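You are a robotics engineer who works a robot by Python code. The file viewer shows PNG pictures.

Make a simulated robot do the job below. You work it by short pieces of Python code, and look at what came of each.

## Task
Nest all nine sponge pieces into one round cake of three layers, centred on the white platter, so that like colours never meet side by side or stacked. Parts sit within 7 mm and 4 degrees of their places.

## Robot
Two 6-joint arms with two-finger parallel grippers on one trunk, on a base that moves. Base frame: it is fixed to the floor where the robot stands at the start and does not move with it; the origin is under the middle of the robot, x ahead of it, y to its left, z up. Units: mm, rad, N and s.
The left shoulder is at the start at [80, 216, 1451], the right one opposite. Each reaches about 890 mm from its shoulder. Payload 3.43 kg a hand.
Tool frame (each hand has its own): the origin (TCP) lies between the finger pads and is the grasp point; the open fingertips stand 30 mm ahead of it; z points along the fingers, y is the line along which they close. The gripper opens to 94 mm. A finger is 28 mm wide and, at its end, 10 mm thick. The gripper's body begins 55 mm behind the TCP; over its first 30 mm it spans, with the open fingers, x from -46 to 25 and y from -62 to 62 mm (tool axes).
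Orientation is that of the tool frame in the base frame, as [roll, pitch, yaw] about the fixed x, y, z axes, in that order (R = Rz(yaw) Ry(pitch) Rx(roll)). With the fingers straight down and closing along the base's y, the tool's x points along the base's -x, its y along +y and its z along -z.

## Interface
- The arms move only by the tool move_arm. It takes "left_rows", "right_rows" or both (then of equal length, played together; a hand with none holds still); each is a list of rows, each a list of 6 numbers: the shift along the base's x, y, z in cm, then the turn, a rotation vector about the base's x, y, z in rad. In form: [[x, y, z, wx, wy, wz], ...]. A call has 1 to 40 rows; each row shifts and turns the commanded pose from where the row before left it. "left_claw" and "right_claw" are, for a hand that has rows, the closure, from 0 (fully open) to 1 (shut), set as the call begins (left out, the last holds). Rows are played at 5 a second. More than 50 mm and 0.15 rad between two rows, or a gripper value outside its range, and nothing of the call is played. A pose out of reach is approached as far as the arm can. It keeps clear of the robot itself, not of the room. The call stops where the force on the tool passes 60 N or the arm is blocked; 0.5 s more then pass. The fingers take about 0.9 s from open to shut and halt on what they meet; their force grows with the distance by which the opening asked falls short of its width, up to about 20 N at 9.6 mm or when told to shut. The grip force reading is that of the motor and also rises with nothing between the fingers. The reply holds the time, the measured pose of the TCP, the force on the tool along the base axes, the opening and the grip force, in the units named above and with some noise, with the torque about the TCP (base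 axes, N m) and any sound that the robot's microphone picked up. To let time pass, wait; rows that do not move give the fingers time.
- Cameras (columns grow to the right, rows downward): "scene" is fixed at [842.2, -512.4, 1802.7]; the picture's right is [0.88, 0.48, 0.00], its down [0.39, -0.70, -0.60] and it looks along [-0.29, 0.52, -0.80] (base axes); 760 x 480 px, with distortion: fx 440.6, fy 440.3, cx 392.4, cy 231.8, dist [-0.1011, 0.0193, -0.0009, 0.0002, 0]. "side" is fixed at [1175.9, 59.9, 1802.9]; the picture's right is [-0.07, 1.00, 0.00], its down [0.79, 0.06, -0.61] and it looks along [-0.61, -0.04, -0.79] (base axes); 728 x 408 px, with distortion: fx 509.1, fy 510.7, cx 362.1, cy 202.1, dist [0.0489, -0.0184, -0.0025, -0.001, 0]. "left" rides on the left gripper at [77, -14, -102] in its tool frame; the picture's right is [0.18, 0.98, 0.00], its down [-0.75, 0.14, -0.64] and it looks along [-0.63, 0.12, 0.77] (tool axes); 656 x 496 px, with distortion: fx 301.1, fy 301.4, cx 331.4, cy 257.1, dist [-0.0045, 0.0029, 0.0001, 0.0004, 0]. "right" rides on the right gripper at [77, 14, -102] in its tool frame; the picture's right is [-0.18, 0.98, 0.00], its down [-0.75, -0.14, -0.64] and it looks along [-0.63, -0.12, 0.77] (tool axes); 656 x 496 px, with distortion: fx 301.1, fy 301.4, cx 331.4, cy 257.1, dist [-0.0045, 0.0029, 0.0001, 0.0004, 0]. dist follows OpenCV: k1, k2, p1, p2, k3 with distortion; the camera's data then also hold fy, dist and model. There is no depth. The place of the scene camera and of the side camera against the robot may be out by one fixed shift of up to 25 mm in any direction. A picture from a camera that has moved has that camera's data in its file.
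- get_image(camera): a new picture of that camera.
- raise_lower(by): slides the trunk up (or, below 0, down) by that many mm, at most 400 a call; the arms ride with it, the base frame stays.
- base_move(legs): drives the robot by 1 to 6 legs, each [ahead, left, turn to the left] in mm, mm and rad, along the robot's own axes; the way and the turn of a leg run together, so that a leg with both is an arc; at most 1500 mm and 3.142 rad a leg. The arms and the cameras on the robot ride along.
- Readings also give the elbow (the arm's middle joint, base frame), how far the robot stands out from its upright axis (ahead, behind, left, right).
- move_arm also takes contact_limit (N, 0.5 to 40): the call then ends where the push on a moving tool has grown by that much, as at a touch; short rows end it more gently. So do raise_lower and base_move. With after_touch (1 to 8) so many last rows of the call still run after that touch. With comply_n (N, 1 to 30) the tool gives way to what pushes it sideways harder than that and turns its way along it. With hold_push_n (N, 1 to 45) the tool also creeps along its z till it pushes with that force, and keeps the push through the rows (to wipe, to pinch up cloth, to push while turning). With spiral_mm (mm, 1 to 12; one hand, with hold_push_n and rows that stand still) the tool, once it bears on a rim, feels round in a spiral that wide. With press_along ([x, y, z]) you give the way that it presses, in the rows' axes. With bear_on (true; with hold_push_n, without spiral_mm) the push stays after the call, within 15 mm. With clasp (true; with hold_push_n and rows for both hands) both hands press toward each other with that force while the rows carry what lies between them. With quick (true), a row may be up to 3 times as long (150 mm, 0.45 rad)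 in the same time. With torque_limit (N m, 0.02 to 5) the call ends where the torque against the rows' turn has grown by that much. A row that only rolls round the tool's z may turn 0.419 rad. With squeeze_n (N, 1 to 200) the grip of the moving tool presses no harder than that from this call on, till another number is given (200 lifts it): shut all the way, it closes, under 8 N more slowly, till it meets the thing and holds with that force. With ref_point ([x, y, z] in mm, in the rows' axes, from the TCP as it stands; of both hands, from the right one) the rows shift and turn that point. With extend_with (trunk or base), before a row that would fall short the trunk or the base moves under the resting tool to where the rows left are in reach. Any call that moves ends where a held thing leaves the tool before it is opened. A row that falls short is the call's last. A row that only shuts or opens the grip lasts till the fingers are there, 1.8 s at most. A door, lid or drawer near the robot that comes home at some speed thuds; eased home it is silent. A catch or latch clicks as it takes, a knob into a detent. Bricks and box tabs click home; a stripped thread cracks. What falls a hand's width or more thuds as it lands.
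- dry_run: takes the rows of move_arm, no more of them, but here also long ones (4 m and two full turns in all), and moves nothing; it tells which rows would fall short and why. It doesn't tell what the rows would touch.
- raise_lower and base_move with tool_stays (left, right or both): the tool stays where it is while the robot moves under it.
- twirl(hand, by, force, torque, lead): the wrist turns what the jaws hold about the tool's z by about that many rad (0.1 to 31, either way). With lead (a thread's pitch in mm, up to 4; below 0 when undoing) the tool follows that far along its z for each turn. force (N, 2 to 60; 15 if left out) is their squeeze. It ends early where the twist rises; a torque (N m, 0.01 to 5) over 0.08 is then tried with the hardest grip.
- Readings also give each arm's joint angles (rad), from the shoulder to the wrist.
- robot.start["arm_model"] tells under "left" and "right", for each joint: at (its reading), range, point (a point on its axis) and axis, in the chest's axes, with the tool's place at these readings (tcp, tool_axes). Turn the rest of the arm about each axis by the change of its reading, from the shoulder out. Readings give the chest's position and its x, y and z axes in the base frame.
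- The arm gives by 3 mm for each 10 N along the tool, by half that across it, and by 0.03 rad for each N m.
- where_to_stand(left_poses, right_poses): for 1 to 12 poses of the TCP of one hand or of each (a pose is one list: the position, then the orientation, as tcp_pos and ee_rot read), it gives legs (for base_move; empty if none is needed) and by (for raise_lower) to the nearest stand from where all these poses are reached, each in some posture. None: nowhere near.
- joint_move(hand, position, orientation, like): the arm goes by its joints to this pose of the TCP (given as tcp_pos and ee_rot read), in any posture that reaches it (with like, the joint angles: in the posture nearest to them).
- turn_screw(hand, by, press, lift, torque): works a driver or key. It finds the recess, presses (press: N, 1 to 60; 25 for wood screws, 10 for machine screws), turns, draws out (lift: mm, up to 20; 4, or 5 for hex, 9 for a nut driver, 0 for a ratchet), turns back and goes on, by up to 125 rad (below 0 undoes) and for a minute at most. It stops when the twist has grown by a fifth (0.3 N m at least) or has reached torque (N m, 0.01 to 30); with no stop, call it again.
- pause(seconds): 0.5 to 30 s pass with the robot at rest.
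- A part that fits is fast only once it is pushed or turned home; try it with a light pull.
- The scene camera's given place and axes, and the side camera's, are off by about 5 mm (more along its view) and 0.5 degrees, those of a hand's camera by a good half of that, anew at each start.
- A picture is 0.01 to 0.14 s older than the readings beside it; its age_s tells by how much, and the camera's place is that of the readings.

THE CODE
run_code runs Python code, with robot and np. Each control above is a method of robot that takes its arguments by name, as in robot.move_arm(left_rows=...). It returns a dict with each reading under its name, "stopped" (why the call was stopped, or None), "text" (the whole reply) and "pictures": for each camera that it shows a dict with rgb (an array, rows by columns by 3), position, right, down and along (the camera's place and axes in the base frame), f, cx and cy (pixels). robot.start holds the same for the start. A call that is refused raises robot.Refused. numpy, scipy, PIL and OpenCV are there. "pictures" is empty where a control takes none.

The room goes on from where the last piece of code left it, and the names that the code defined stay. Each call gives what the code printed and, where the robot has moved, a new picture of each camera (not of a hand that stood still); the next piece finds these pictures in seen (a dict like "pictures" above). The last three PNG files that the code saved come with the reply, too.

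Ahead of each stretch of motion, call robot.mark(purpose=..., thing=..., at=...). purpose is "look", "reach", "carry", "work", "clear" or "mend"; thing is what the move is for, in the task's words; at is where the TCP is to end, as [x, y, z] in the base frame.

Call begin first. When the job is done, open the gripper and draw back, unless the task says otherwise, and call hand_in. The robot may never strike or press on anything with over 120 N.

Request:
begin()

```text
The code runs in /workdir/runs/start0.
time: 0.0
left_tcp_pos: [474.4, 353.7, 1000.0]
left_ee_rot: [-3.142, 0.0, 3.141]
left_wrist_force: [-0.1, -0.2, 0.3]
left_moment: [0.0, 0.0, -0.01]
left_finger_gap: 94.0
left_finger_force: 0.1
left_joint angles: [0.339, 0.215, 0.0, 1.791, 0.0, -2.007, -0.339]
left_elbow: [184.9, 254.2, 1103.1]
right_tcp_pos: [510.6, -497.3, 998.2]
right_ee_rot: [3.141, -0.001, -3.141]
right_wrist_force: [0.8, -0.2, -0.1]
right_moment: [0.03, -0.02, 0.02]
right_finger_gap: 94.2
right_finger_force: 0.1
right_joint angles: [0.579, 0.478, 0.0, 1.395, 0.0, -1.873, -0.579]
right_elbow: [247.7, -323.8, 1148.9]
trunk travel left (down, up): [-782.0, 58.0]
robot x, y, heading: [0.7, -2.7, 0.001]
stands out: [563.0, 332.0, 416.0, 559.0]
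chest position: [-0.2, 0.0, 1450.2]
chest axes: [[1.0, 0.0, -0.0002], [0.0, 1.0, 0.0], [0.0002, 0.0, 1.0]]
at 0 s; pictures: scene, right, left, side
```

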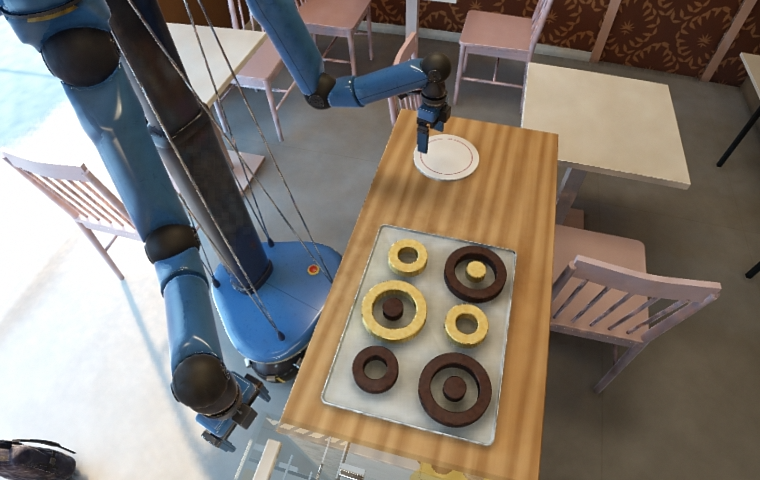

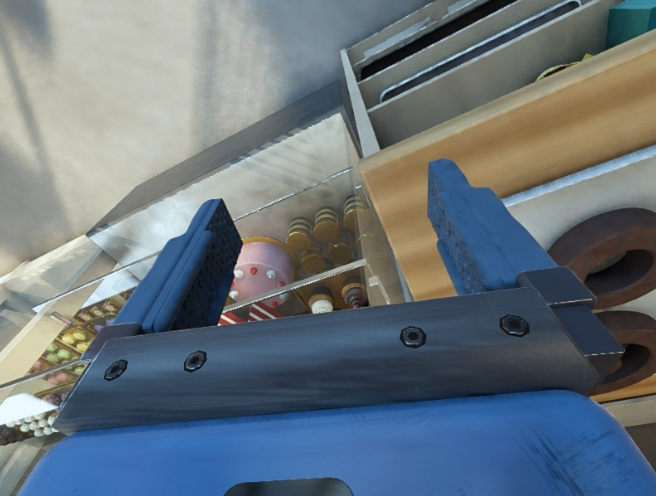

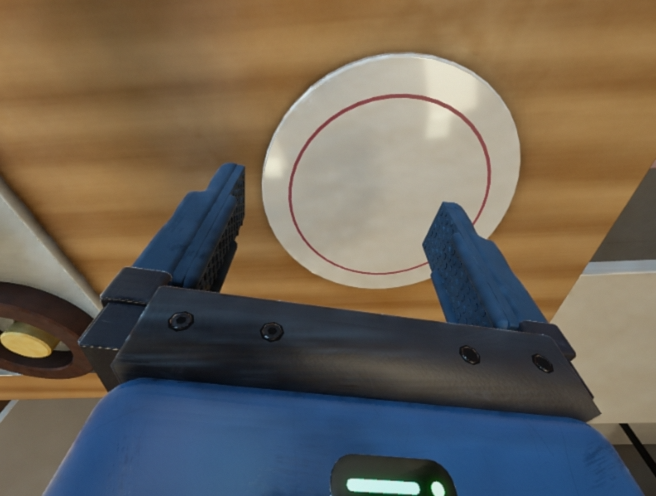

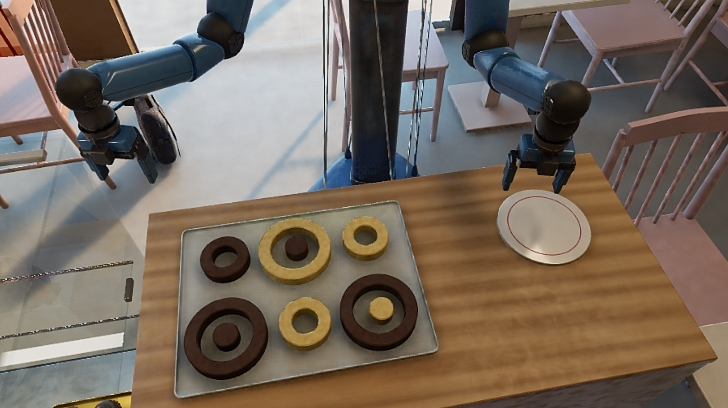

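```python
import cv2, pickle
from PIL import Image
S=robot.start
print(S.keys())
for k,v in S.items():
    if k!='pictures' and k!='text': print(k,v)
for c,p in S['pictures'].items():
    print(c,{k:(v if k!='rgb' else v.shape) for k,v in p.items()})
P0=S['pictures']
def crop(p,box,s,name):
    im=Image.fromarray(p['rgb']).crop(box); im=im.resize((im.width*s,im.height*s),Image.BICUBIC); im.save(name)
crop(P0['scene'],(310,210,530,450),4,'a.png')
crop(P0['side'],(165,190,450,405),4,'b.png')
```

```text
dict_keys(['stopped', 'text', 'time', 'left_tcp_pos', 'left_ee_rot', 'left_wrist_force', 'left_moment', 'left_finger_gap', 'left_finger_force', 'left_joint angles', 'left_elbow', 'right_tcp_pos', 'right_ee_rot', 'right_wrist_force', 'right_moment', 'right_finger_gap', 'right_finger_force', 'right_joint angles', 'right_elbow', 'trunk travel left (down, up)', 'robot x, y, heading', 'stands out', 'chest position', 'chest axes', 'pictures', 'arm_model'])
stopped None
time 0.0
left_tcp_pos [474.4, 353.7, 1000.0]
left_ee_rot [-3.142, 0.0, 3.141]
left_wrist_force [-0.1, -0.2, 0.3]
left_moment [0.0, 0.0, -0.01]
left_finger_gap 94.0
left_finger_force 0.1
left_joint angles [0.339, 0.215, 0.0, 1.791, 0.0, -2.007, -0.339]
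left_elbow [184.9, 254.2, 1103.1]
right_tcp_pos [510.6, -497.3, 998.2]
right_ee_rot [3.141, -0.001, -3.141]
right_wrist_force [0.8, -0.2, -0.1]
right_moment [0.03, -0.02, 0.02]
right_finger_gap 94.2
right_finger_force 0.1
right_joint angles [0.579, 0.478, 0.0, 1.395, 0.0, -1.873, -0.579]
right_elbow [247.7, -323.8, 1148.9]
trunk travel left (down, up) [-782.0, 58.0]
robot x, y, heading [0.7, -2.7, 0.001]
stands out [563.0, 332.0, 416.0, 559.0]
chest position [-0.2, 0.0, 1450.2]
chest axes [[1.0, 0.0, -0.0002], [0.0, 1.0, 0.0], [0.0002, 0.0, 1.0]]
arm_model {'left': {'at': [0.33807, 0.21502, 0.0, 1.79141, 0.0, -2.00661, -0.33807], 'range': [[-1.8675, 1.8675], [-1.15192, 2.16421], [0.0, 0.0], [0.03491, 2.56563], [-2.86234, 2.86234], [-2.00713, 2.00713], [-3.00197, 3.00197]], 'point': [[79.6, 215.7, 102.1], [79.7, 215.7, 0.2], [101.6, 223.4, -106.0], [186.8, 253.3, -345.9], [288.5, 289.1, -336.6], [473.1, 354.0, -245.4], [473.1, 354.0, -315.4]], 'axis': [[-0.0002, 0.0, 1.0], [0.3317, -0.9434, 0.0001], [0.0, 0.0, 0.0], [0.3317, -0.9434, 0.0001], [-0.8551, -0.3007, -0.4223], [0.3317, -0.9434, 0.0001], [-0.0002, 0.0, 1.0]], 'slides': [False, False, False, False, False, False, False], 'tcp': [473.2, 354.0, -450.4], 'tool_axes': [[-1.0, 0.0, -0.0002], [0.0, 1.0, 0.0], [0.0002, 0.0, -1.0]]}, 'right': {'at': [0.57927, 0.47822, 0.0, 1.39399, 0.0, -1.87204, -0.57927], 'range': [[-1.8675, 1.8675], [-1.15192, 2.16421], [0.0, 0.0], [0.03491, 2.56563], [-2.86234, 2.86234], [-2.00713, 2.00713], [-3.00197, 3.00197]], 'point': [[79.6, -215.6, 102.1], [79.7, -215.6, 0.2], [121.6, -243.0, -96.3], [246.8, -324.9, -304.5], [337.2, -384.0, -309.6], [509.8, -496.9, -245.5], [509.8, -496.9, -315.5]], 'axis': [[0.0002, 0.0, -1.0], [-0.5474, -0.8369, -0.0001], [0.0, 0.0, 0.0], [-0.5474, -0.8369, -0.0001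], [0.7991, -0.5227, 0.297], [-0.5474, -0.8369, 0.0], [0.0002, -0.0001, -1.0]], 'slides': [False, False, False, False, False, False, False], 'tcp': [509.8, -496.9, -450.5], 'tool_axes': [[-1.0, 0.0, -0.0002], [0.0, 1.0, -0.0001], [0.0002, -0.0001, -1.0]]}}
scene {'position': array([ 842.2, -512.4, 1802.7]), 'right': array([0.8756, 0.483 , 0.    ]), 'down': array([ 0.3875, -0.7025, -0.597 ]), 'along': array([-0.2884,  0.5227, -0.8022]), 'f': 440.6, 'cx': 392.4, 'cy': 231.8, 'fy': 440.3, 'dist': array([-0.1011,  0.0193, -0.0009,  0.0002,  0.    ]), 'model': 'radial', 'age_s': 0.054, 'rgb': (480, 760, 3)}
right {'position': array([ 432.6, -481.7, 1099.3]), 'right': array([1.828e-01, 9.831e-01, 2.000e-04]), 'down': array([ 0.7529, -0.1401,  0.6429]), 'along': array([ 0.6322, -0.1173, -0.7659]), 'f': 301.1, 'cx': 331.4, 'cy': 257.1, 'fy': 301.4, 'dist': array([-0.0045,  0.0029,  0.0001,  0.0004,  0.    ]), 'model': 'radial', 'age_s': 0.018, 'rgb': (496, 656, 3)}
left {'position': array([ 395.9,  341.1, 1099.8]), 'right': array([-0.1832,  0.9831, -0.    ]), 'down': array([0.7537, 0.1404, 0.642 ]), 'along': array([ 0.6312,  0.1176, -0.7667]), 'f': 301.1, 'cx': 331.4, 'cy': 257.1, 'fy': 301.4, 'dist': array([-0.0045,  0.0029,  0.0001,  0.0004,  0.    ]), 'model': 'radial', 'age_s': 0.015, 'rgb': (496, 656, 3)}
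side {'position': array([1175.9,   59.9, 1802.9]), 'right': array([-0.0717,  0.9974,  0.    ]), 'down': array([ 0.792 ,  0.057 , -0.6078]), 'along': array([-0.6062, -0.0436, -0.7941]), 'f': 509.1, 'cx': 362.1, 'cy': 202.1, 'fy': 510.7, 'dist': array([ 0.0489, -0.0184, -0.0025, -0.001 ,  0.    ]), 'model': 'radial', 'age_s': 0.04, 'rgb': (408, 728, 3)}
at 0 s; pictures: a.png, b.png
```

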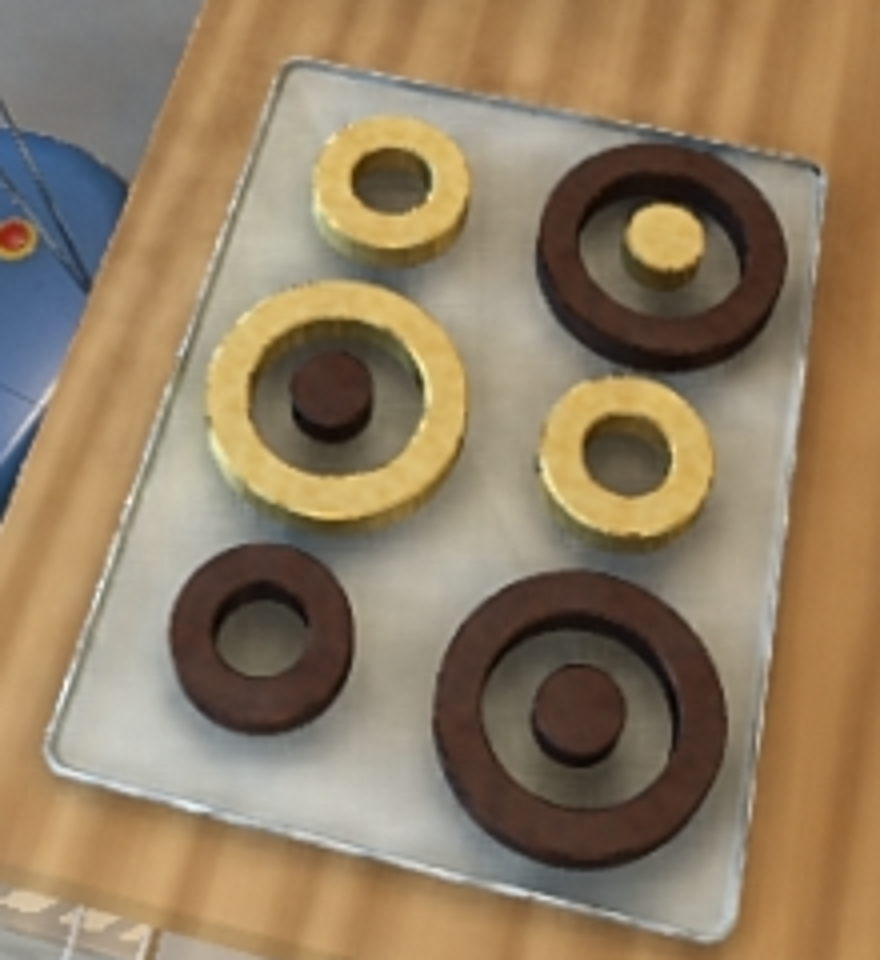

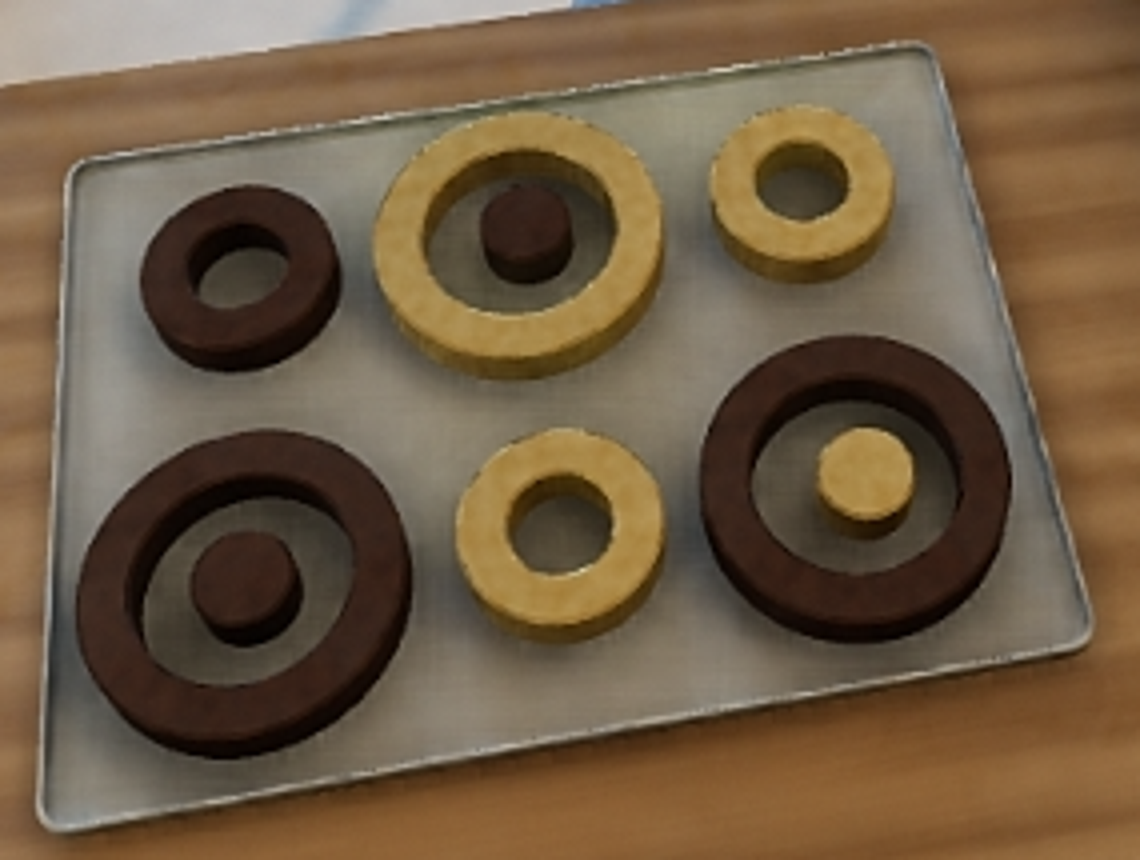

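```python
from scipy.optimize import least_squares
from scipy.spatial.transform import Rotation as Rot
from scipy import ndimage as ndi
def KD(p): return np.array([[p['f'],0,p['cx']],[0,p.get('fy',p['f']),p['cy']],[0,0,1.]]), np.array(p['dist'],float)
def RM(p):
    R=np.array([p['right'],p['down'],p['along']],float); u,_,vt=np.linalg.svd(R); return u@vt
def proj(p,X):
    X=np.atleast_2d(np.array(X,float)); K,D=KD(p)
    Xc=(X-p['position'])@RM(p).T
    uv,_=cv2.projectPoints(Xc,np.zeros(3),np.zeros(3),K,D); return uv[:,0]
def ray(p,uv):
    uv=np.atleast_2d(np.array(uv,float)); K,D=KD(p)
    n=cv2.undistortPointsIter(uv[:,None],K,D,None,None,(3,50,1e-9))[:,0]
    d=np.c_[n,np.ones(len(n))]@RM(p); return d/np.linalg.norm(d,axis=1)[:,None]
def onz(p,uv,z):
    d=ray(p,uv); o=np.array(p['position']); return o+d*((z-o[2])/d[:,2])[:,None]
def tri(obs):
    A=np.zeros((3,3));b=np.zeros(3)
    for p,uv in obs:
        d=ray(p,uv)[0];M=np.eye(3)-np.outer(d,d);A+=M;b+=M@p['position']
    X=np.linalg.solve(A,b)
    return X,[np.round(proj(p,X)[0]-uv,1) for p,uv in obs]
def avg(cam,n=6):
    ps=[]
    for i in range(n):
        r=robot.get_image(camera=cam); ps.append(r['pictures'][cam])
    q=dict(ps[-1]); q['rgbf']=np.mean([p['rgb'].astype(float) for p in ps],0); q['rgb']=np.clip(q['rgbf']+.5,0,255).astype(np.uint8)
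    for k in ['position','right','down','along']: q[k]=np.mean([p[k] for p in ps],0)
    return q
A0={c:avg(c) for c in ['scene','side','left','right']}
for c in A0: print(c,A0[c]['position'],A0[c]['along'])
sc=lambda x,y:(310+(x+.5)/4-.5,210+(y+.5)/4-.5); sd=lambda x,y:(165+(x+.5)/4-.5,190+(y+.5)/4-.5)
pts={'M_y1':(sc(392,181),sd(802,181)),'C_y':(sc(665,236),sd(866,473)),'C_d1':(sc(332,389),sd(526,222)),'M_y2':(sc(627,455),sd(560,525)),'M_d':(sc(261,628),sd(238,265)),'C_d2':(sc(579,711),sd(243,577))}
for k,(a,b) in pts.items(): print(k,tri([(A0['scene'],a),(A0['side'],b)]))
print('platter',tri([(A0['scene'],(447,157)),(A0['side'],(544,226))]))
crop(A0['scene'],(400,110,500,200),8,'a.png');crop(A0['side'],(480,150,610,280),7,'b.png');crop(A0['left'],(240,30,540,310),3,'c.png')
```

```text
scene [ 842.2 -512.4 1802.7] [-0.2884  0.5227 -0.8022]
side [1175.9   59.9 1802.9] [-0.6062 -0.0436 -0.7941]
left [ 395.9  341.1 1099.8] [ 0.6312  0.1176 -0.7667]
right [ 432.6 -481.7 1099.3] [ 0.6322 -0.1173 -0.7659]
M_y1 (array([587.76293862,  22.82318402, 917.74851973]), [array([-0.4, -0.8]), array([-0.5,  0.9])])
C_y (array([748.89135642,  64.74552648, 918.21796105]), [array([-0.2, -0.3]), array([-0.2,  0.4])])
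C_d1 (array([ 623.24946551, -116.80841076,  917.92711928]), [array([-0.5, -1. ]), array([-0.6,  1. ])])
M_y2 (array([784.96587492, -75.55860504, 917.9242104 ]), [array([-0.3, -0.4]), array([-0.3,  0.5])])
M_d (array([ 659.05083193, -256.10643737,  920.35604458]), [array([-0.3, -0.5]), array([-0.4,  0.5])])
C_d2 (array([ 819.81621477, -215.83897847,  917.3758702 ]), [array([-0.4, -0.7]), array([-0.5,  0.7])])
platter (array([519.63712497, 406.08779359, 890.24373664]), [array([-0.4, -1. ]), array([-0.7,  1.3])])
at 0 s; pictures: a.png, b.png, c.png
```

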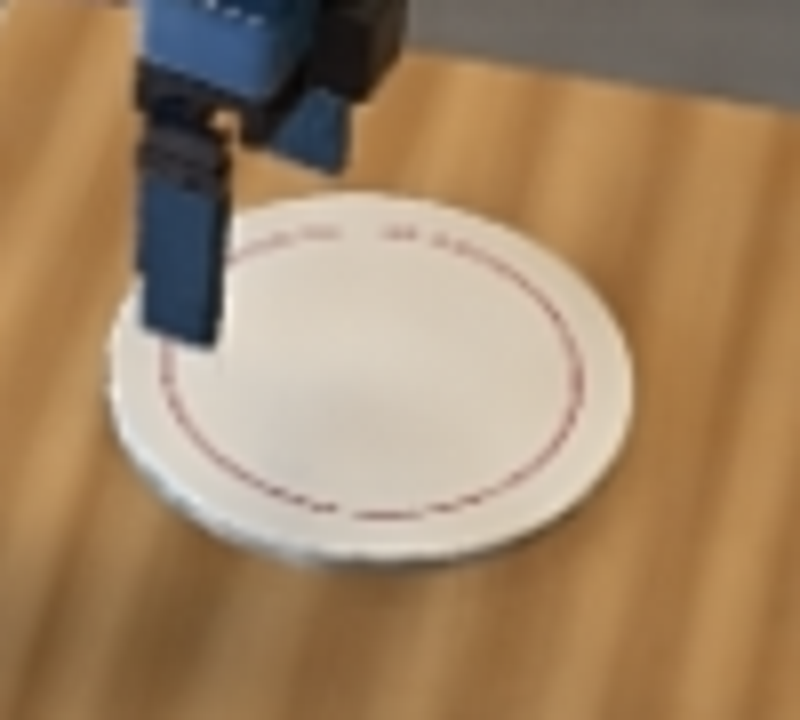

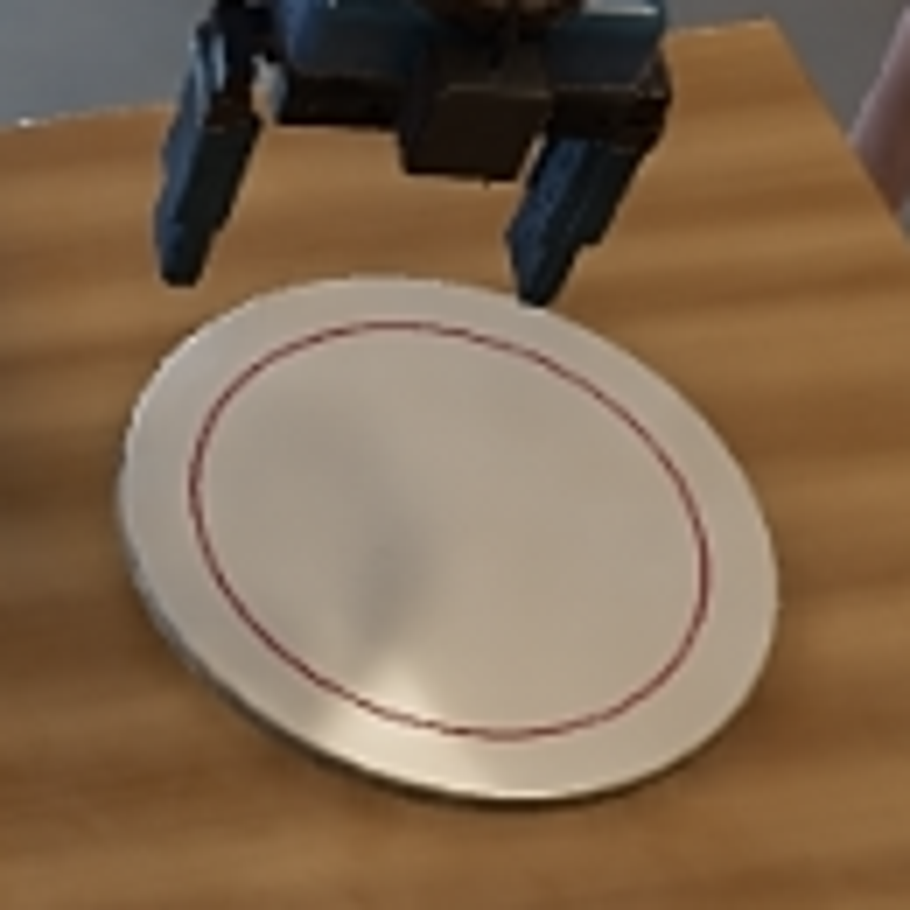

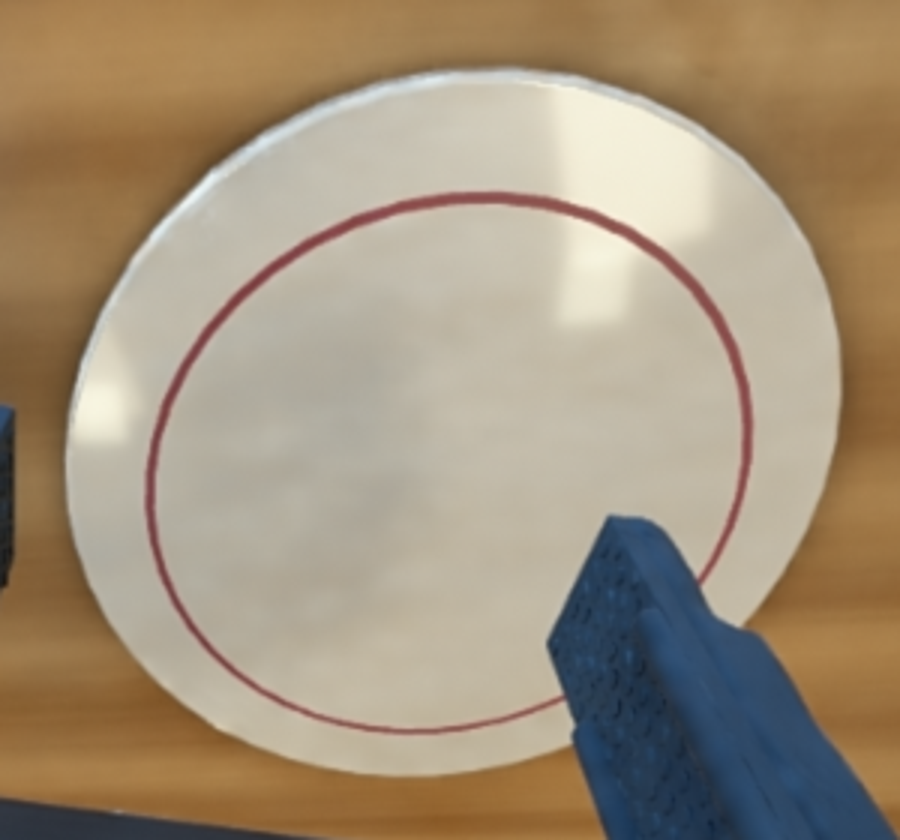

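```python
def circ(c,r,z,th): return np.c_[c[0]+r*np.cos(th),c[1]+r*np.sin(th),np.full(len(th),z)]
def samp(img,uv): 
    sh=uv.shape[:-1]; u=uv.reshape(-1,2)
    return np.stack([ndi.map_coordinates(img[...,k],[u[:,1],u[:,0]],order=1,mode='nearest') for k in range(3)],-1).reshape(sh+(3,))
def F(p): return p['rgbf'] if 'rgbf' in p else p['rgb'].astype(float)
def fitc(X,c0,r0,fixr=False):
    f=(lambda q:np.hypot(*(X[:,:2]-q[:2]).T)-r0) if fixr else (lambda q:np.hypot(*(X[:,:2]-q[:2]).T)-q[2])
    s=least_squares(f,[c0[0],c0[1]]+([] if fixr else [r0]),loss='cauchy',f_scale=0.5)
    return s.x,np.median(np.abs(s.fun)),len(X)
def redring(p,c,r,z,w=10):
    th=np.linspace(0,2*np.pi,180,endpoint=False); ds=np.arange(-w,w,.1);out=[]
    for t in th:
        X=np.c_[c[0]+(r+ds)*np.cos(t),c[1]+(r+ds)*np.sin(t),np.full(len(ds),z)]
        uv=proj(p,X); col=samp(F(p),uv); s=(col[:,0]-col[:,1])-1.0*np.maximum(col[:,1]-col[:,2],0)
        i=np.argmax(s)
        if s[i]>5 and 10<i<len(ds)-10:
            ww=np.maximum(s-(s[i]+np.median(s))/2,0)*(np.abs(ds-ds[i])<3); out.append((uv*ww[:,None]).sum(0)/ww.sum())
    return np.array(out)
l=A0['left']
for z in [880,890,900]:
    X=onz(l,[(240+x/3,30+y/3) for x,y in [(150,490),(480,198),(748,430),(420,732)]],z); print(z,fitc(X,X.mean(0),80))
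c0=fitc(onz(l,[(240+x/3,30+y/3) for x,y in [(150,490),(480,198),(748,430),(420,732)]],890),[520,400],80)[0]
RR={'left':redring(l,c0[:2],c0[2],890)}
for c in ['scene','side']: RR[c]=redring(A0[c],(520,406),80,890,14)
for c in RR:
    for z in [870,880,890,900]: print(c,z,fitc(onz(A0[c],RR[c],z),[520,400],80))
def rect(p,z,x0,x1,y0,y1,s=2):
    xs=np.arange(x1,x0,-1/s); ys=np.arange(y1,y0,-1/s); Y,X=np.meshgrid(ys,xs)
    uv=proj(p,np.c_[X.ravel(),Y.ravel(),np.full(X.size,z)]).reshape(X.shape+(2,)).astype(np.float32)
    return cv2.remap(p['rgb'],uv[...,0],uv[...,1],cv2.INTER_CUBIC)
def overlay(p,box,s,Xs,name=None,gam=1):
    im=np.array(Image.fromarray(p['rgb']).crop(box).resize(((box[2]-box[0])*s,(box[3]-box[1])*s),Image.BICUBIC))
    im=(255*(im/255.)**gam).astype(np.uint8)
    for X in Xs:
        for u in proj(p,X):
            if np.abs(u).max()<3000: cv2.circle(im,(int(round((u[0]-box[0]+.5)*s-.5)),int(round((u[1]-box[1]+.5)*s-.5))),1,(255,0,255),-1)
    if name: Image.fromarray(im).save(name)
    return im
def fingers(pos,rot,gap):
    R=Rot.from_euler('xyz',rot).as_matrix();L=[]
    for sg in(-1,1):
        for y in (gap/2,gap/2+10):
            for x in np.linspace(-14,14,8): L.append([x,sg*y,30])
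        for x in(-14,14):
            for z in np.linspace(-20,30,11): L.append([x,sg*gap/2,z])
    return np.array(L)@R.T+pos
fl=fingers(S['left_tcp_pos'],S['left_ee_rot'],94);fr=fingers(S['right_tcp_pos'],S['right_ee_rot'],94)
a=overlay(A0['side'],(490,130,590,210),6,[fl]);b=overlay(A0['side'],(75,120,175,200),6,[fr]);c=overlay(A0['scene'],(385,90,485,170),6,[fl]);d=overlay(A0['scene'],(190,370,290,450),6,[fr])
Image.fromarray(np.vstack([np.hstack([a,b]),np.hstack([c,d])])).save('a.png')
overlay(l,(100,100,560,360),3,[fl],'b.png')
Image.fromarray(np.vstack([rect(A0[c],918,510,920,-340,170,1.6) for c in ['scene','side']])).save('c.png')
```

```text
880 (array([511.27307327, 409.60830711,  80.17758333]), np.float64(0.06548623879591986), 4)
890 (array([506.02411067, 406.49147724,  76.52982842]), np.float64(0.06251964373903007), 4)
900 (array([500.7751424 , 403.37464488,  72.88207401]), np.float64(0.059551181363978856), 4)
left 870 (array([515.94413104, 412.13693233,  83.58820213]), np.float64(0.10336712076716026), 161)
left 880 (array([510.71996186, 409.04588134,  79.95068717]), np.float64(0.0990859711607186), 161)
left 890 (array([505.49582838, 405.95481507,  76.31318467]), np.float64(0.0948572318393559), 161)
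left 900 (array([500.27173035, 402.86373287,  72.6756942 ]), np.float64(0.09060206946161031), 161)
scene 870 (array([509.26548367, 428.34783782,  78.25645742]), np.float64(0.37345544976274425), 137)
scene 880 (array([512.83504068, 418.26121112,  77.41719938]), np.float64(0.3695632877565771), 137)
scene 890 (array([516.40459209, 408.17460469,  76.57794266]), np.float64(0.365651788065378), 137)
scene 900 (array([519.97417633, 398.08796681,  75.73867987]), np.float64(0.3617682200013519), 137)
side 870 (array([496.57461381, 415.04407045,  78.43891921]), np.float64(0.13666342353133132), 177)
side 880 (array([503.85627094, 411.23722492,  77.59833196]), np.float64(0.13508529466042773), 177)
side 890 (array([511.13792728, 407.43037812,  76.75774325]), np.float64(0.13361149811231599), 177)
side 900 (array([518.41958348, 403.62352997,  75.91715274]), np.float64(0.1324260710745193), 177)
at 0 s; pictures: a.png, b.png, c.png
```

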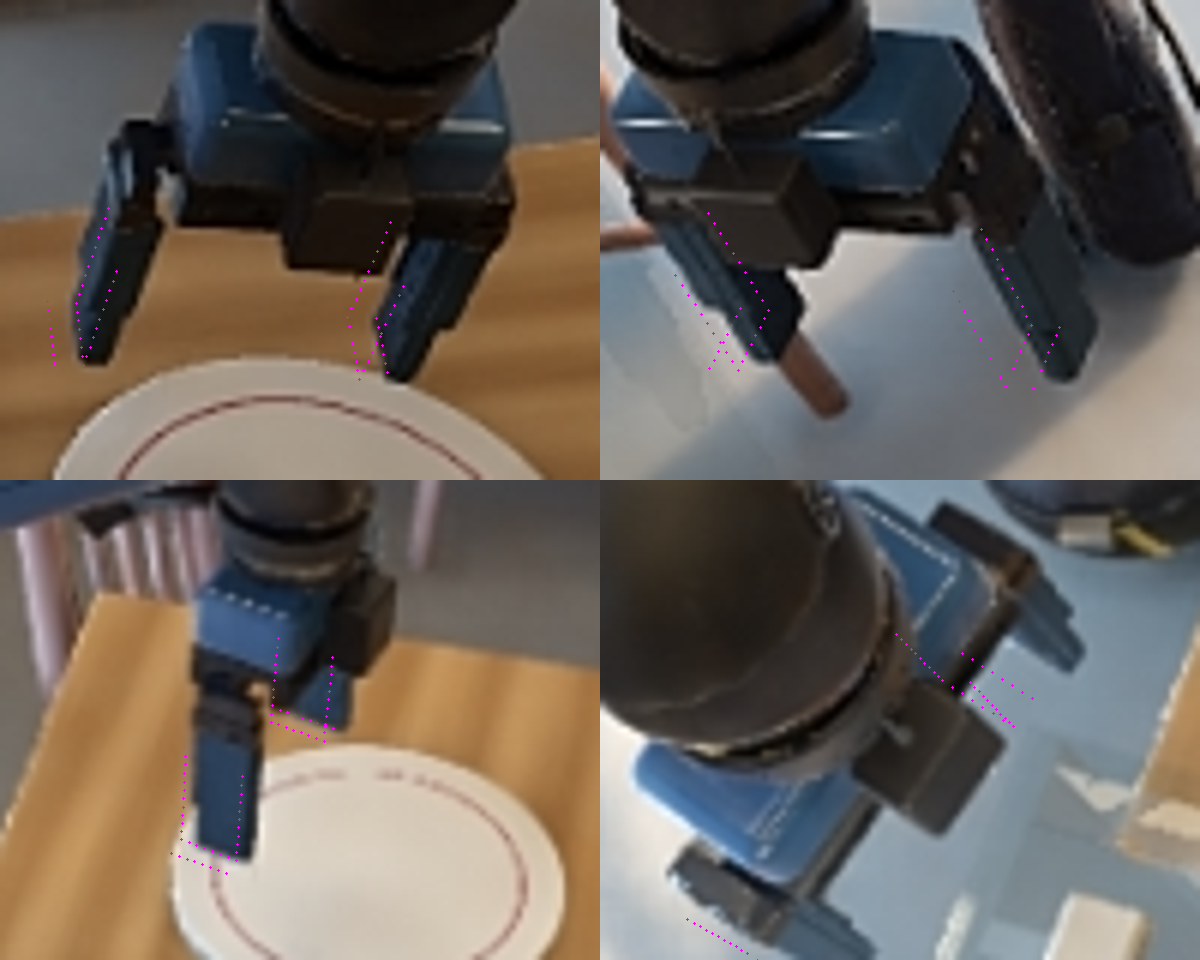

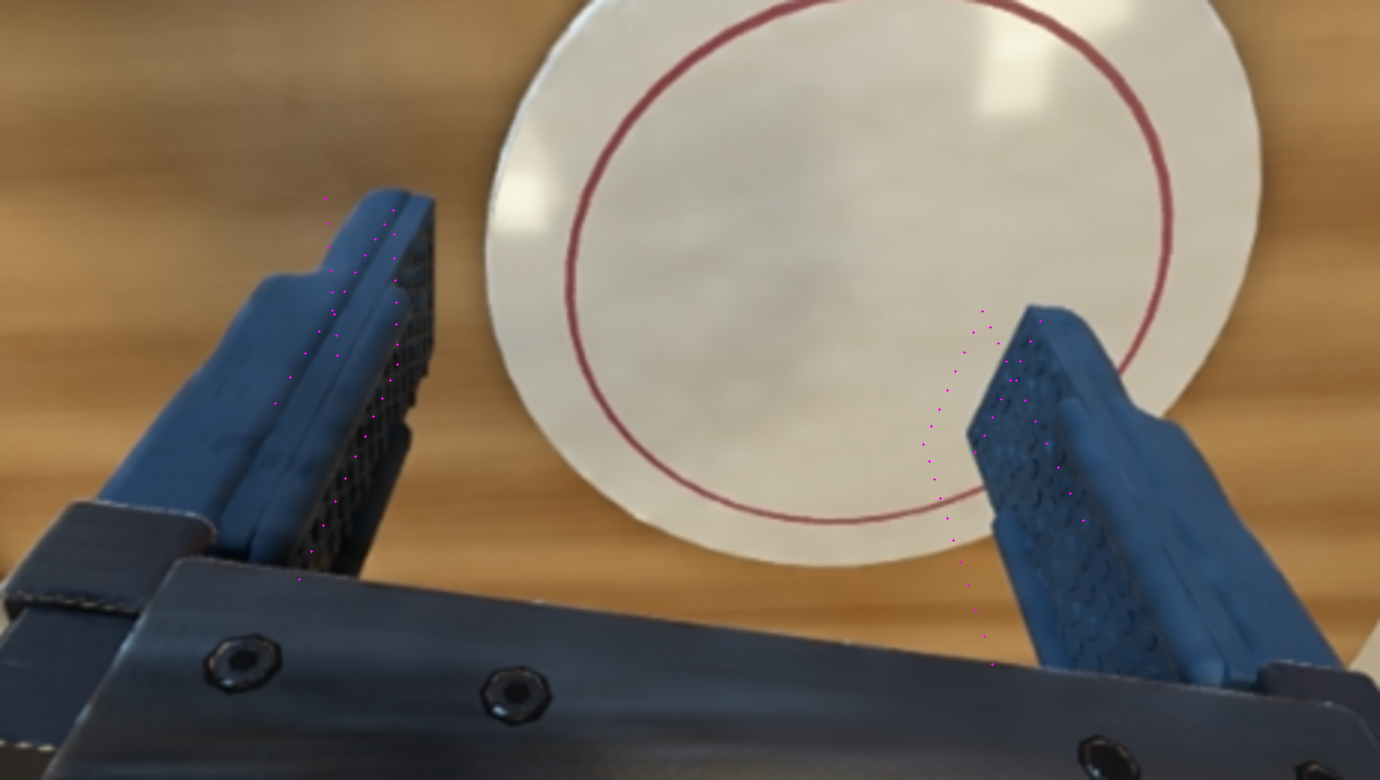

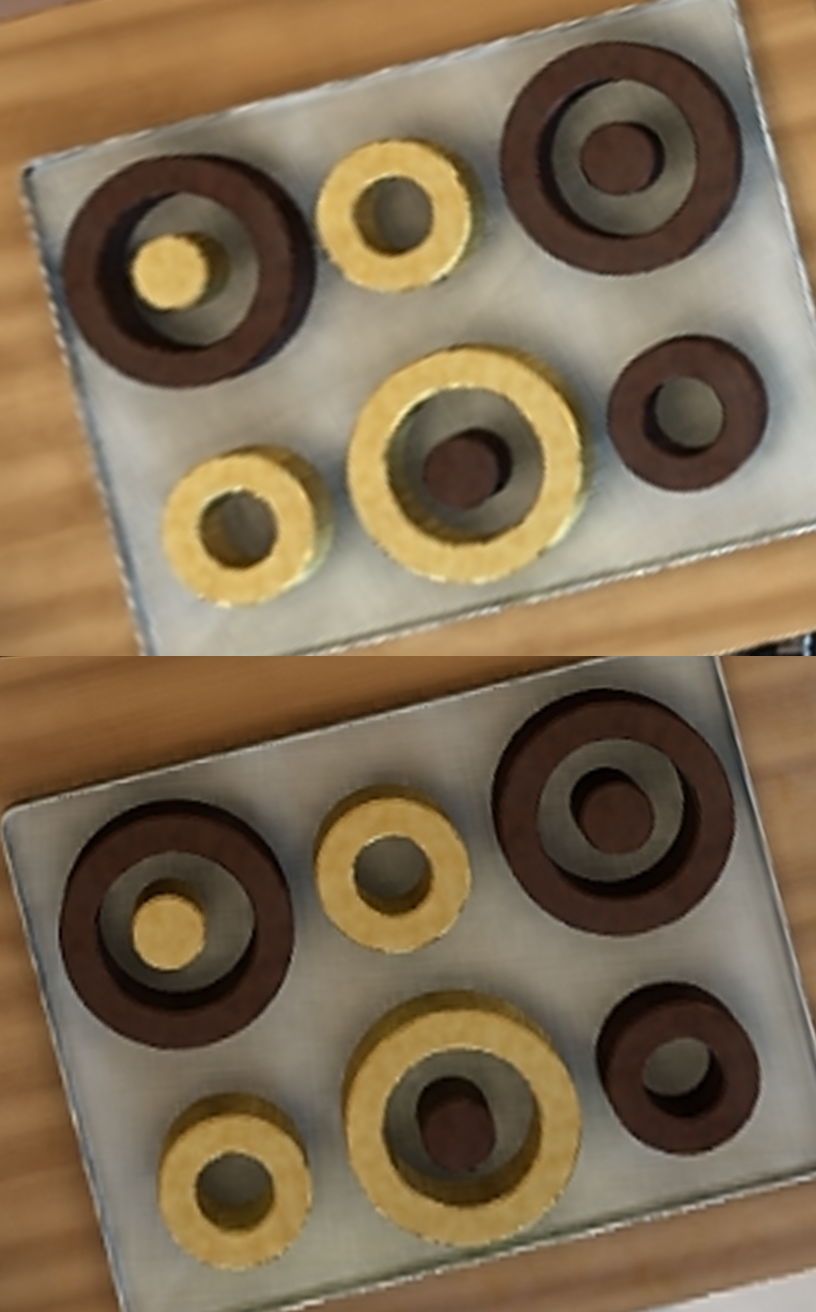

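```python
sdv,scv,rv=A0['side'],A0['scene'],A0['right']
print('table corners',onz(sdv,[(590,153),(149,213),(717,358)],884).round(), onz(scv,[(401,110),(280,422),(558,134)],884).round())
for z in (200,280): print('base',z,onz(scv,[(340,256),(325,245),(300,241),(305,350),(275,361),(245,354),(220,325),(212,290)],z).round()[:,:2].tolist(), onz(sdv,[(310,190),(330,168),(352,155),(400,152),(418,175)],z).round()[:,:2].tolist())
crop(scv,(150,200,450,480),4,'a.png'); crop(sdv,(0,130,330,408),4,'b.png'); crop(rv,(0,0,656,496),2,'c.png')
dn=[-3.1416,0,3.1416]
poses=[[508,398,930]+dn,[508,398,1060]+dn,[815,-228,935]+dn,[815,-228,1000]+dn,[655,-268,935]+dn,[745,53,935]+dn,[583,10,935]+dn]
print(robot.where_to_stand(left_poses=poses)['text']);print(robot.where_to_stand(right_poses=poses)['text'])
```

```text
table corners [[ 286.  551.  884.]
 [ 539. -459.  884.]
 [ 784.  677.  884.]] [[ 295.  539.  884.]
 [ 545. -440.  884.]
 [ 786.  681.  884.]]
base 200 [[129.0, 306.0], [39.0, 323.0], [-72.0, 287.0], [246.0, -122.0], [172.0, -215.0], [54.0, -250.0], [-112.0, -206.0], [-250.0, -102.0]] [[-94.0, -242.0], [-216.0, -175.0], [-296.0, -89.0], [-328.0, 114.0], [-204.0, 192.0]]
base 280 [[165.0, 265.0], [79.0, 281.0], [-26.0, 247.0], [276.0, -142.0], [205.0, -230.0], [94.0, -263.0], [-64.0, -222.0], [-196.0, -122.0]] [[-30.0, -227.0], [-147.0, -163.0], [-223.0, -82.0], [-253.0, 112.0], [-135.0, 186.0]]
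legs: [[150.0, -300.0, 0.0], [0.0, 0.0, -0.262]]
by: 0.0
legs: [[75.0, -75.0, 0.0], [0.0, 0.0, 1.047]]
by: 0.0
at 0 s; pictures: scene, side, a.png, b.png, c.png
```

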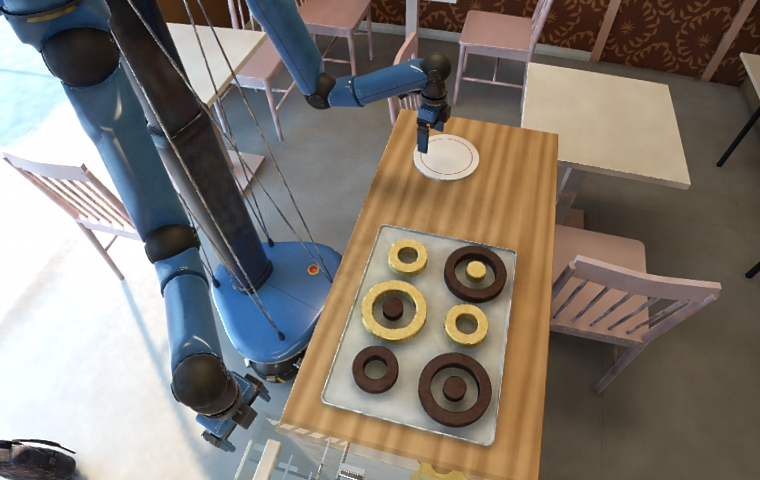

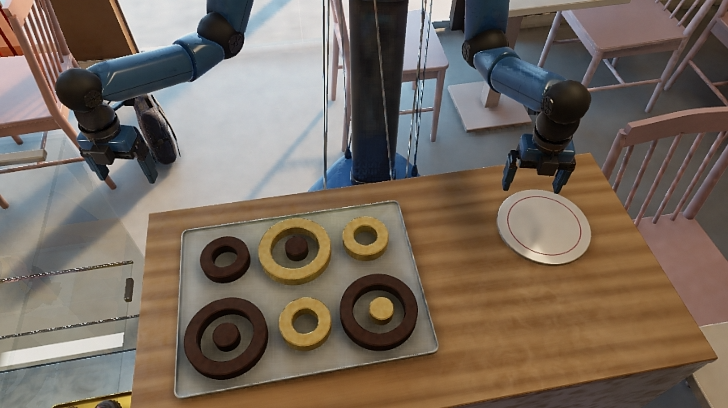

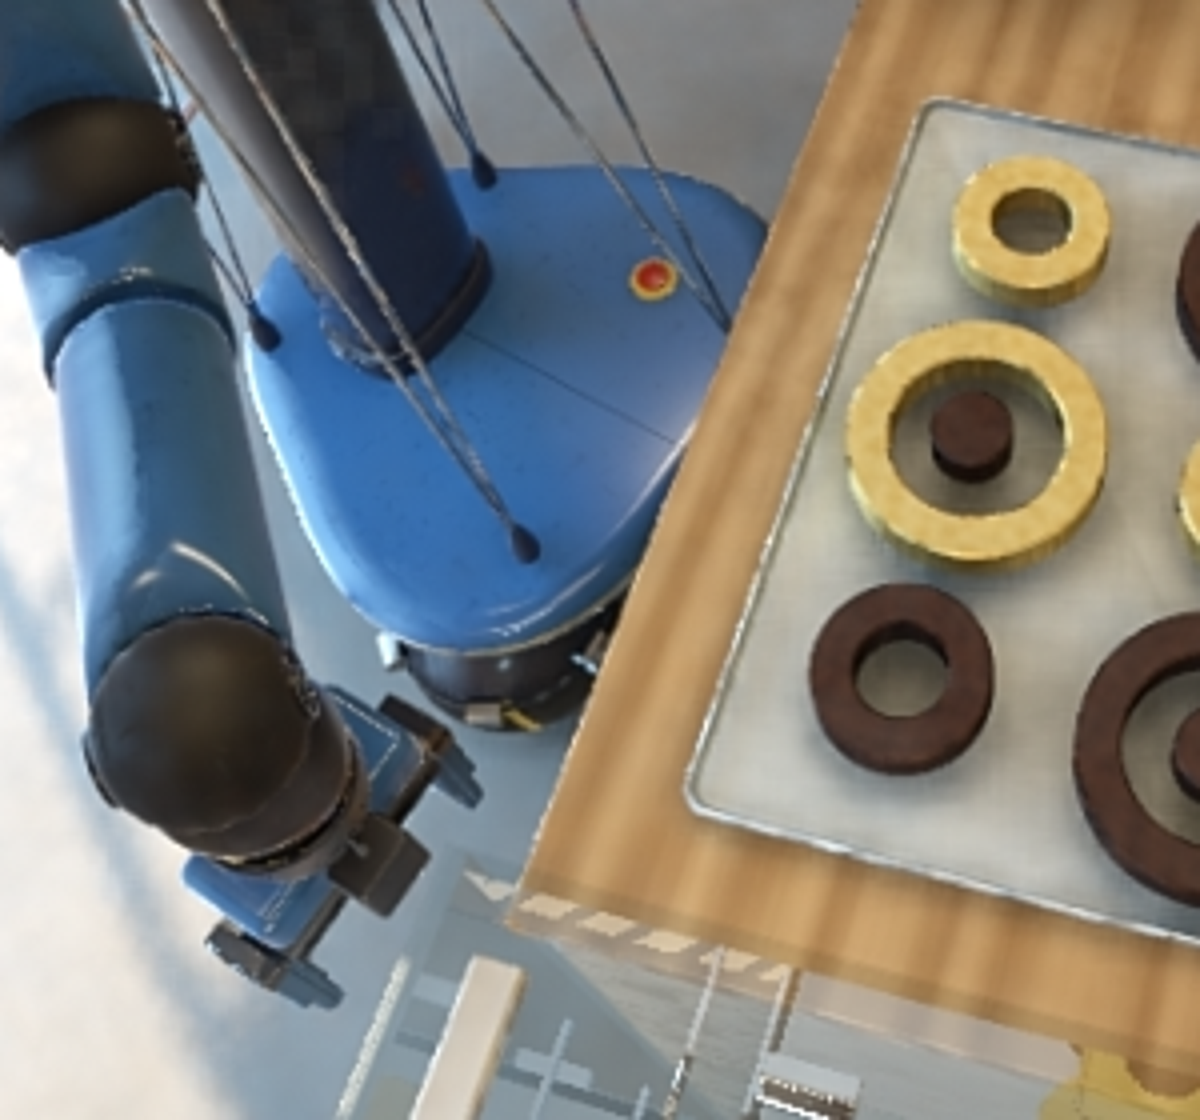

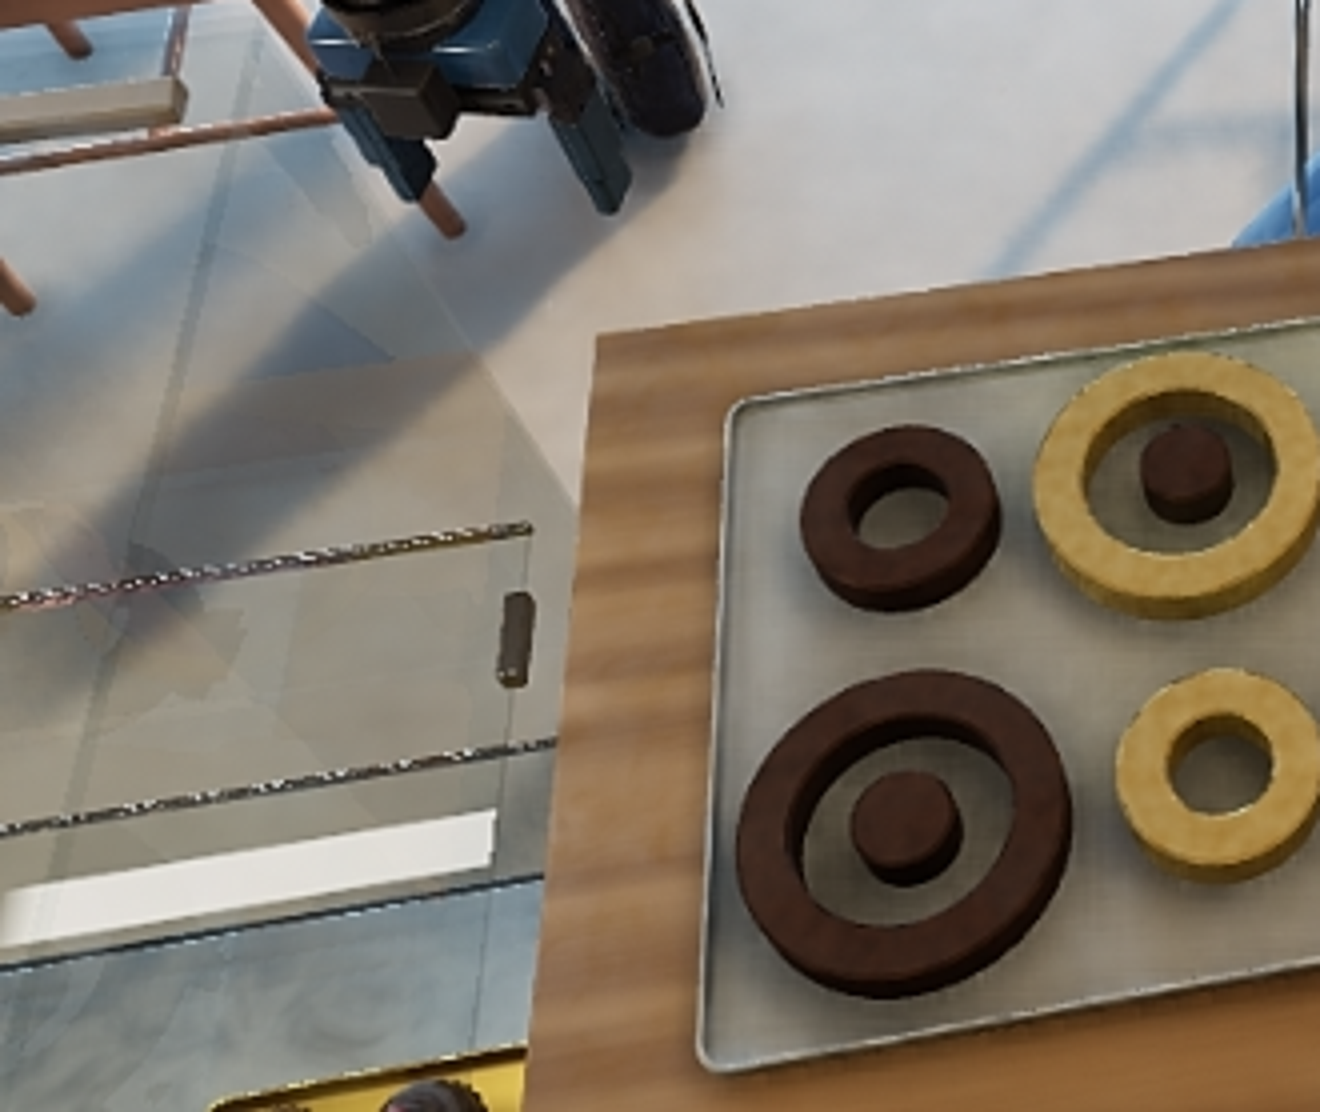

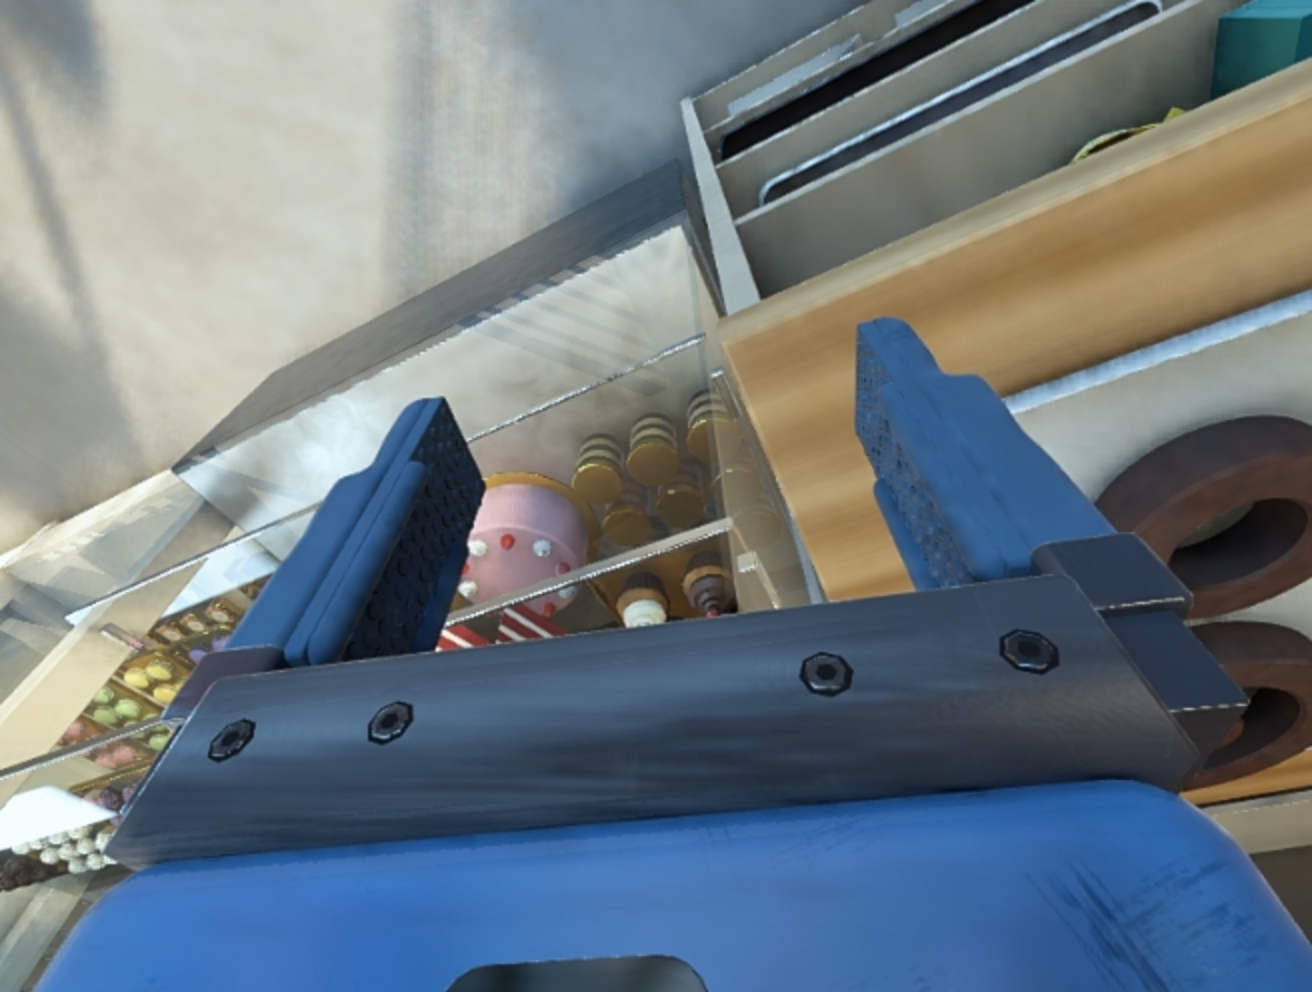

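```python
print('case top corner',tri([(scv,(262,412)),(sdv,(66,137))]))
print('lamp end',tri([(scv,(275,441)),(sdv,(46,155))]))
for z in (0,100,250): print('bag',z,onz(sdv,[(168,162),(178,150),(155,98)],z).round().tolist(),onz(scv,[(75,462),(40,441),(5,445)],z).round().tolist())
print('chair legs',onz(sdv,[(114,188),(7,207)],0).round())
for z in (800,900,1000): print('chair top',z,onz(sdv,[(22,3),(35,25),(10,0)],z).round().tolist())
print('chair behind (scene) legs',onz(scv,[(124,279)],0).round(), onz(scv,[(4,155),(85,167)],880).round())
crop(sdv,(0,0,260,230),5,'a.png'); crop(scv,(0,130,260,480),3,'b.png')
```

```text
case top corner (array([ 615.4638123 , -465.64136285, 1195.27965009]), [array([-0.3, -0.7]), array([-0.4,  0.5])])
lamp end (array([ 650.74766549, -486.38984844, 1188.22771751]), [array([-0.4, -0.9]), array([-0.6,  0.6])])
bag 0 [[-370.0, -966.0, 0.0], [-449.0, -942.0, 0.0], [-801.0, -1164.0, 0.0]] [[-347.0, -914.0, 0.0], [-539.0, -942.0, -0.0], [-655.0, -1034.0, 0.0]]
bag 100 [[-284.0, -909.0, 100.0], [-359.0, -886.0, 100.0], [-691.0, -1096.0, 100.0]] [[-281.0, -892.0, 100.0], [-462.0, -918.0, 100.0], [-572.0, -1005.0, 100.0]]
bag 250 [[-156.0, -824.0, 250.0], [-224.0, -803.0, 250.0], [-527.0, -995.0, 250.0]] [[-182.0, -859.0, 250.0], [-347.0, -883.0, 250.0], [-448.0, -962.0, 250.0]]
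chair legs [[ -198. -1158.     0.]
 [  -60. -1572.     0.]]
chair top 800 [[-353.0, -1211.0, 800.0], [-236.0, -1113.0, 800.0], [-367.0, -1259.0, 800.0]]
chair top 900 [[-201.0, -1085.0, 900.0], [-95.0, -996.0, 900.0], [-213.0, -1128.0, 900.0]]
chair top 1000 [[-48.0, -958.0, 1000.0], [46.0, -879.0, 1000.0], [-59.0, -996.0, 1000.0]]
chair behind (scene) legs [[-818. -226.    0.]] [[-762. -255.  880.]
 [-447. -154.  880.]]
at 0 s; pictures: a.png, b.png
```

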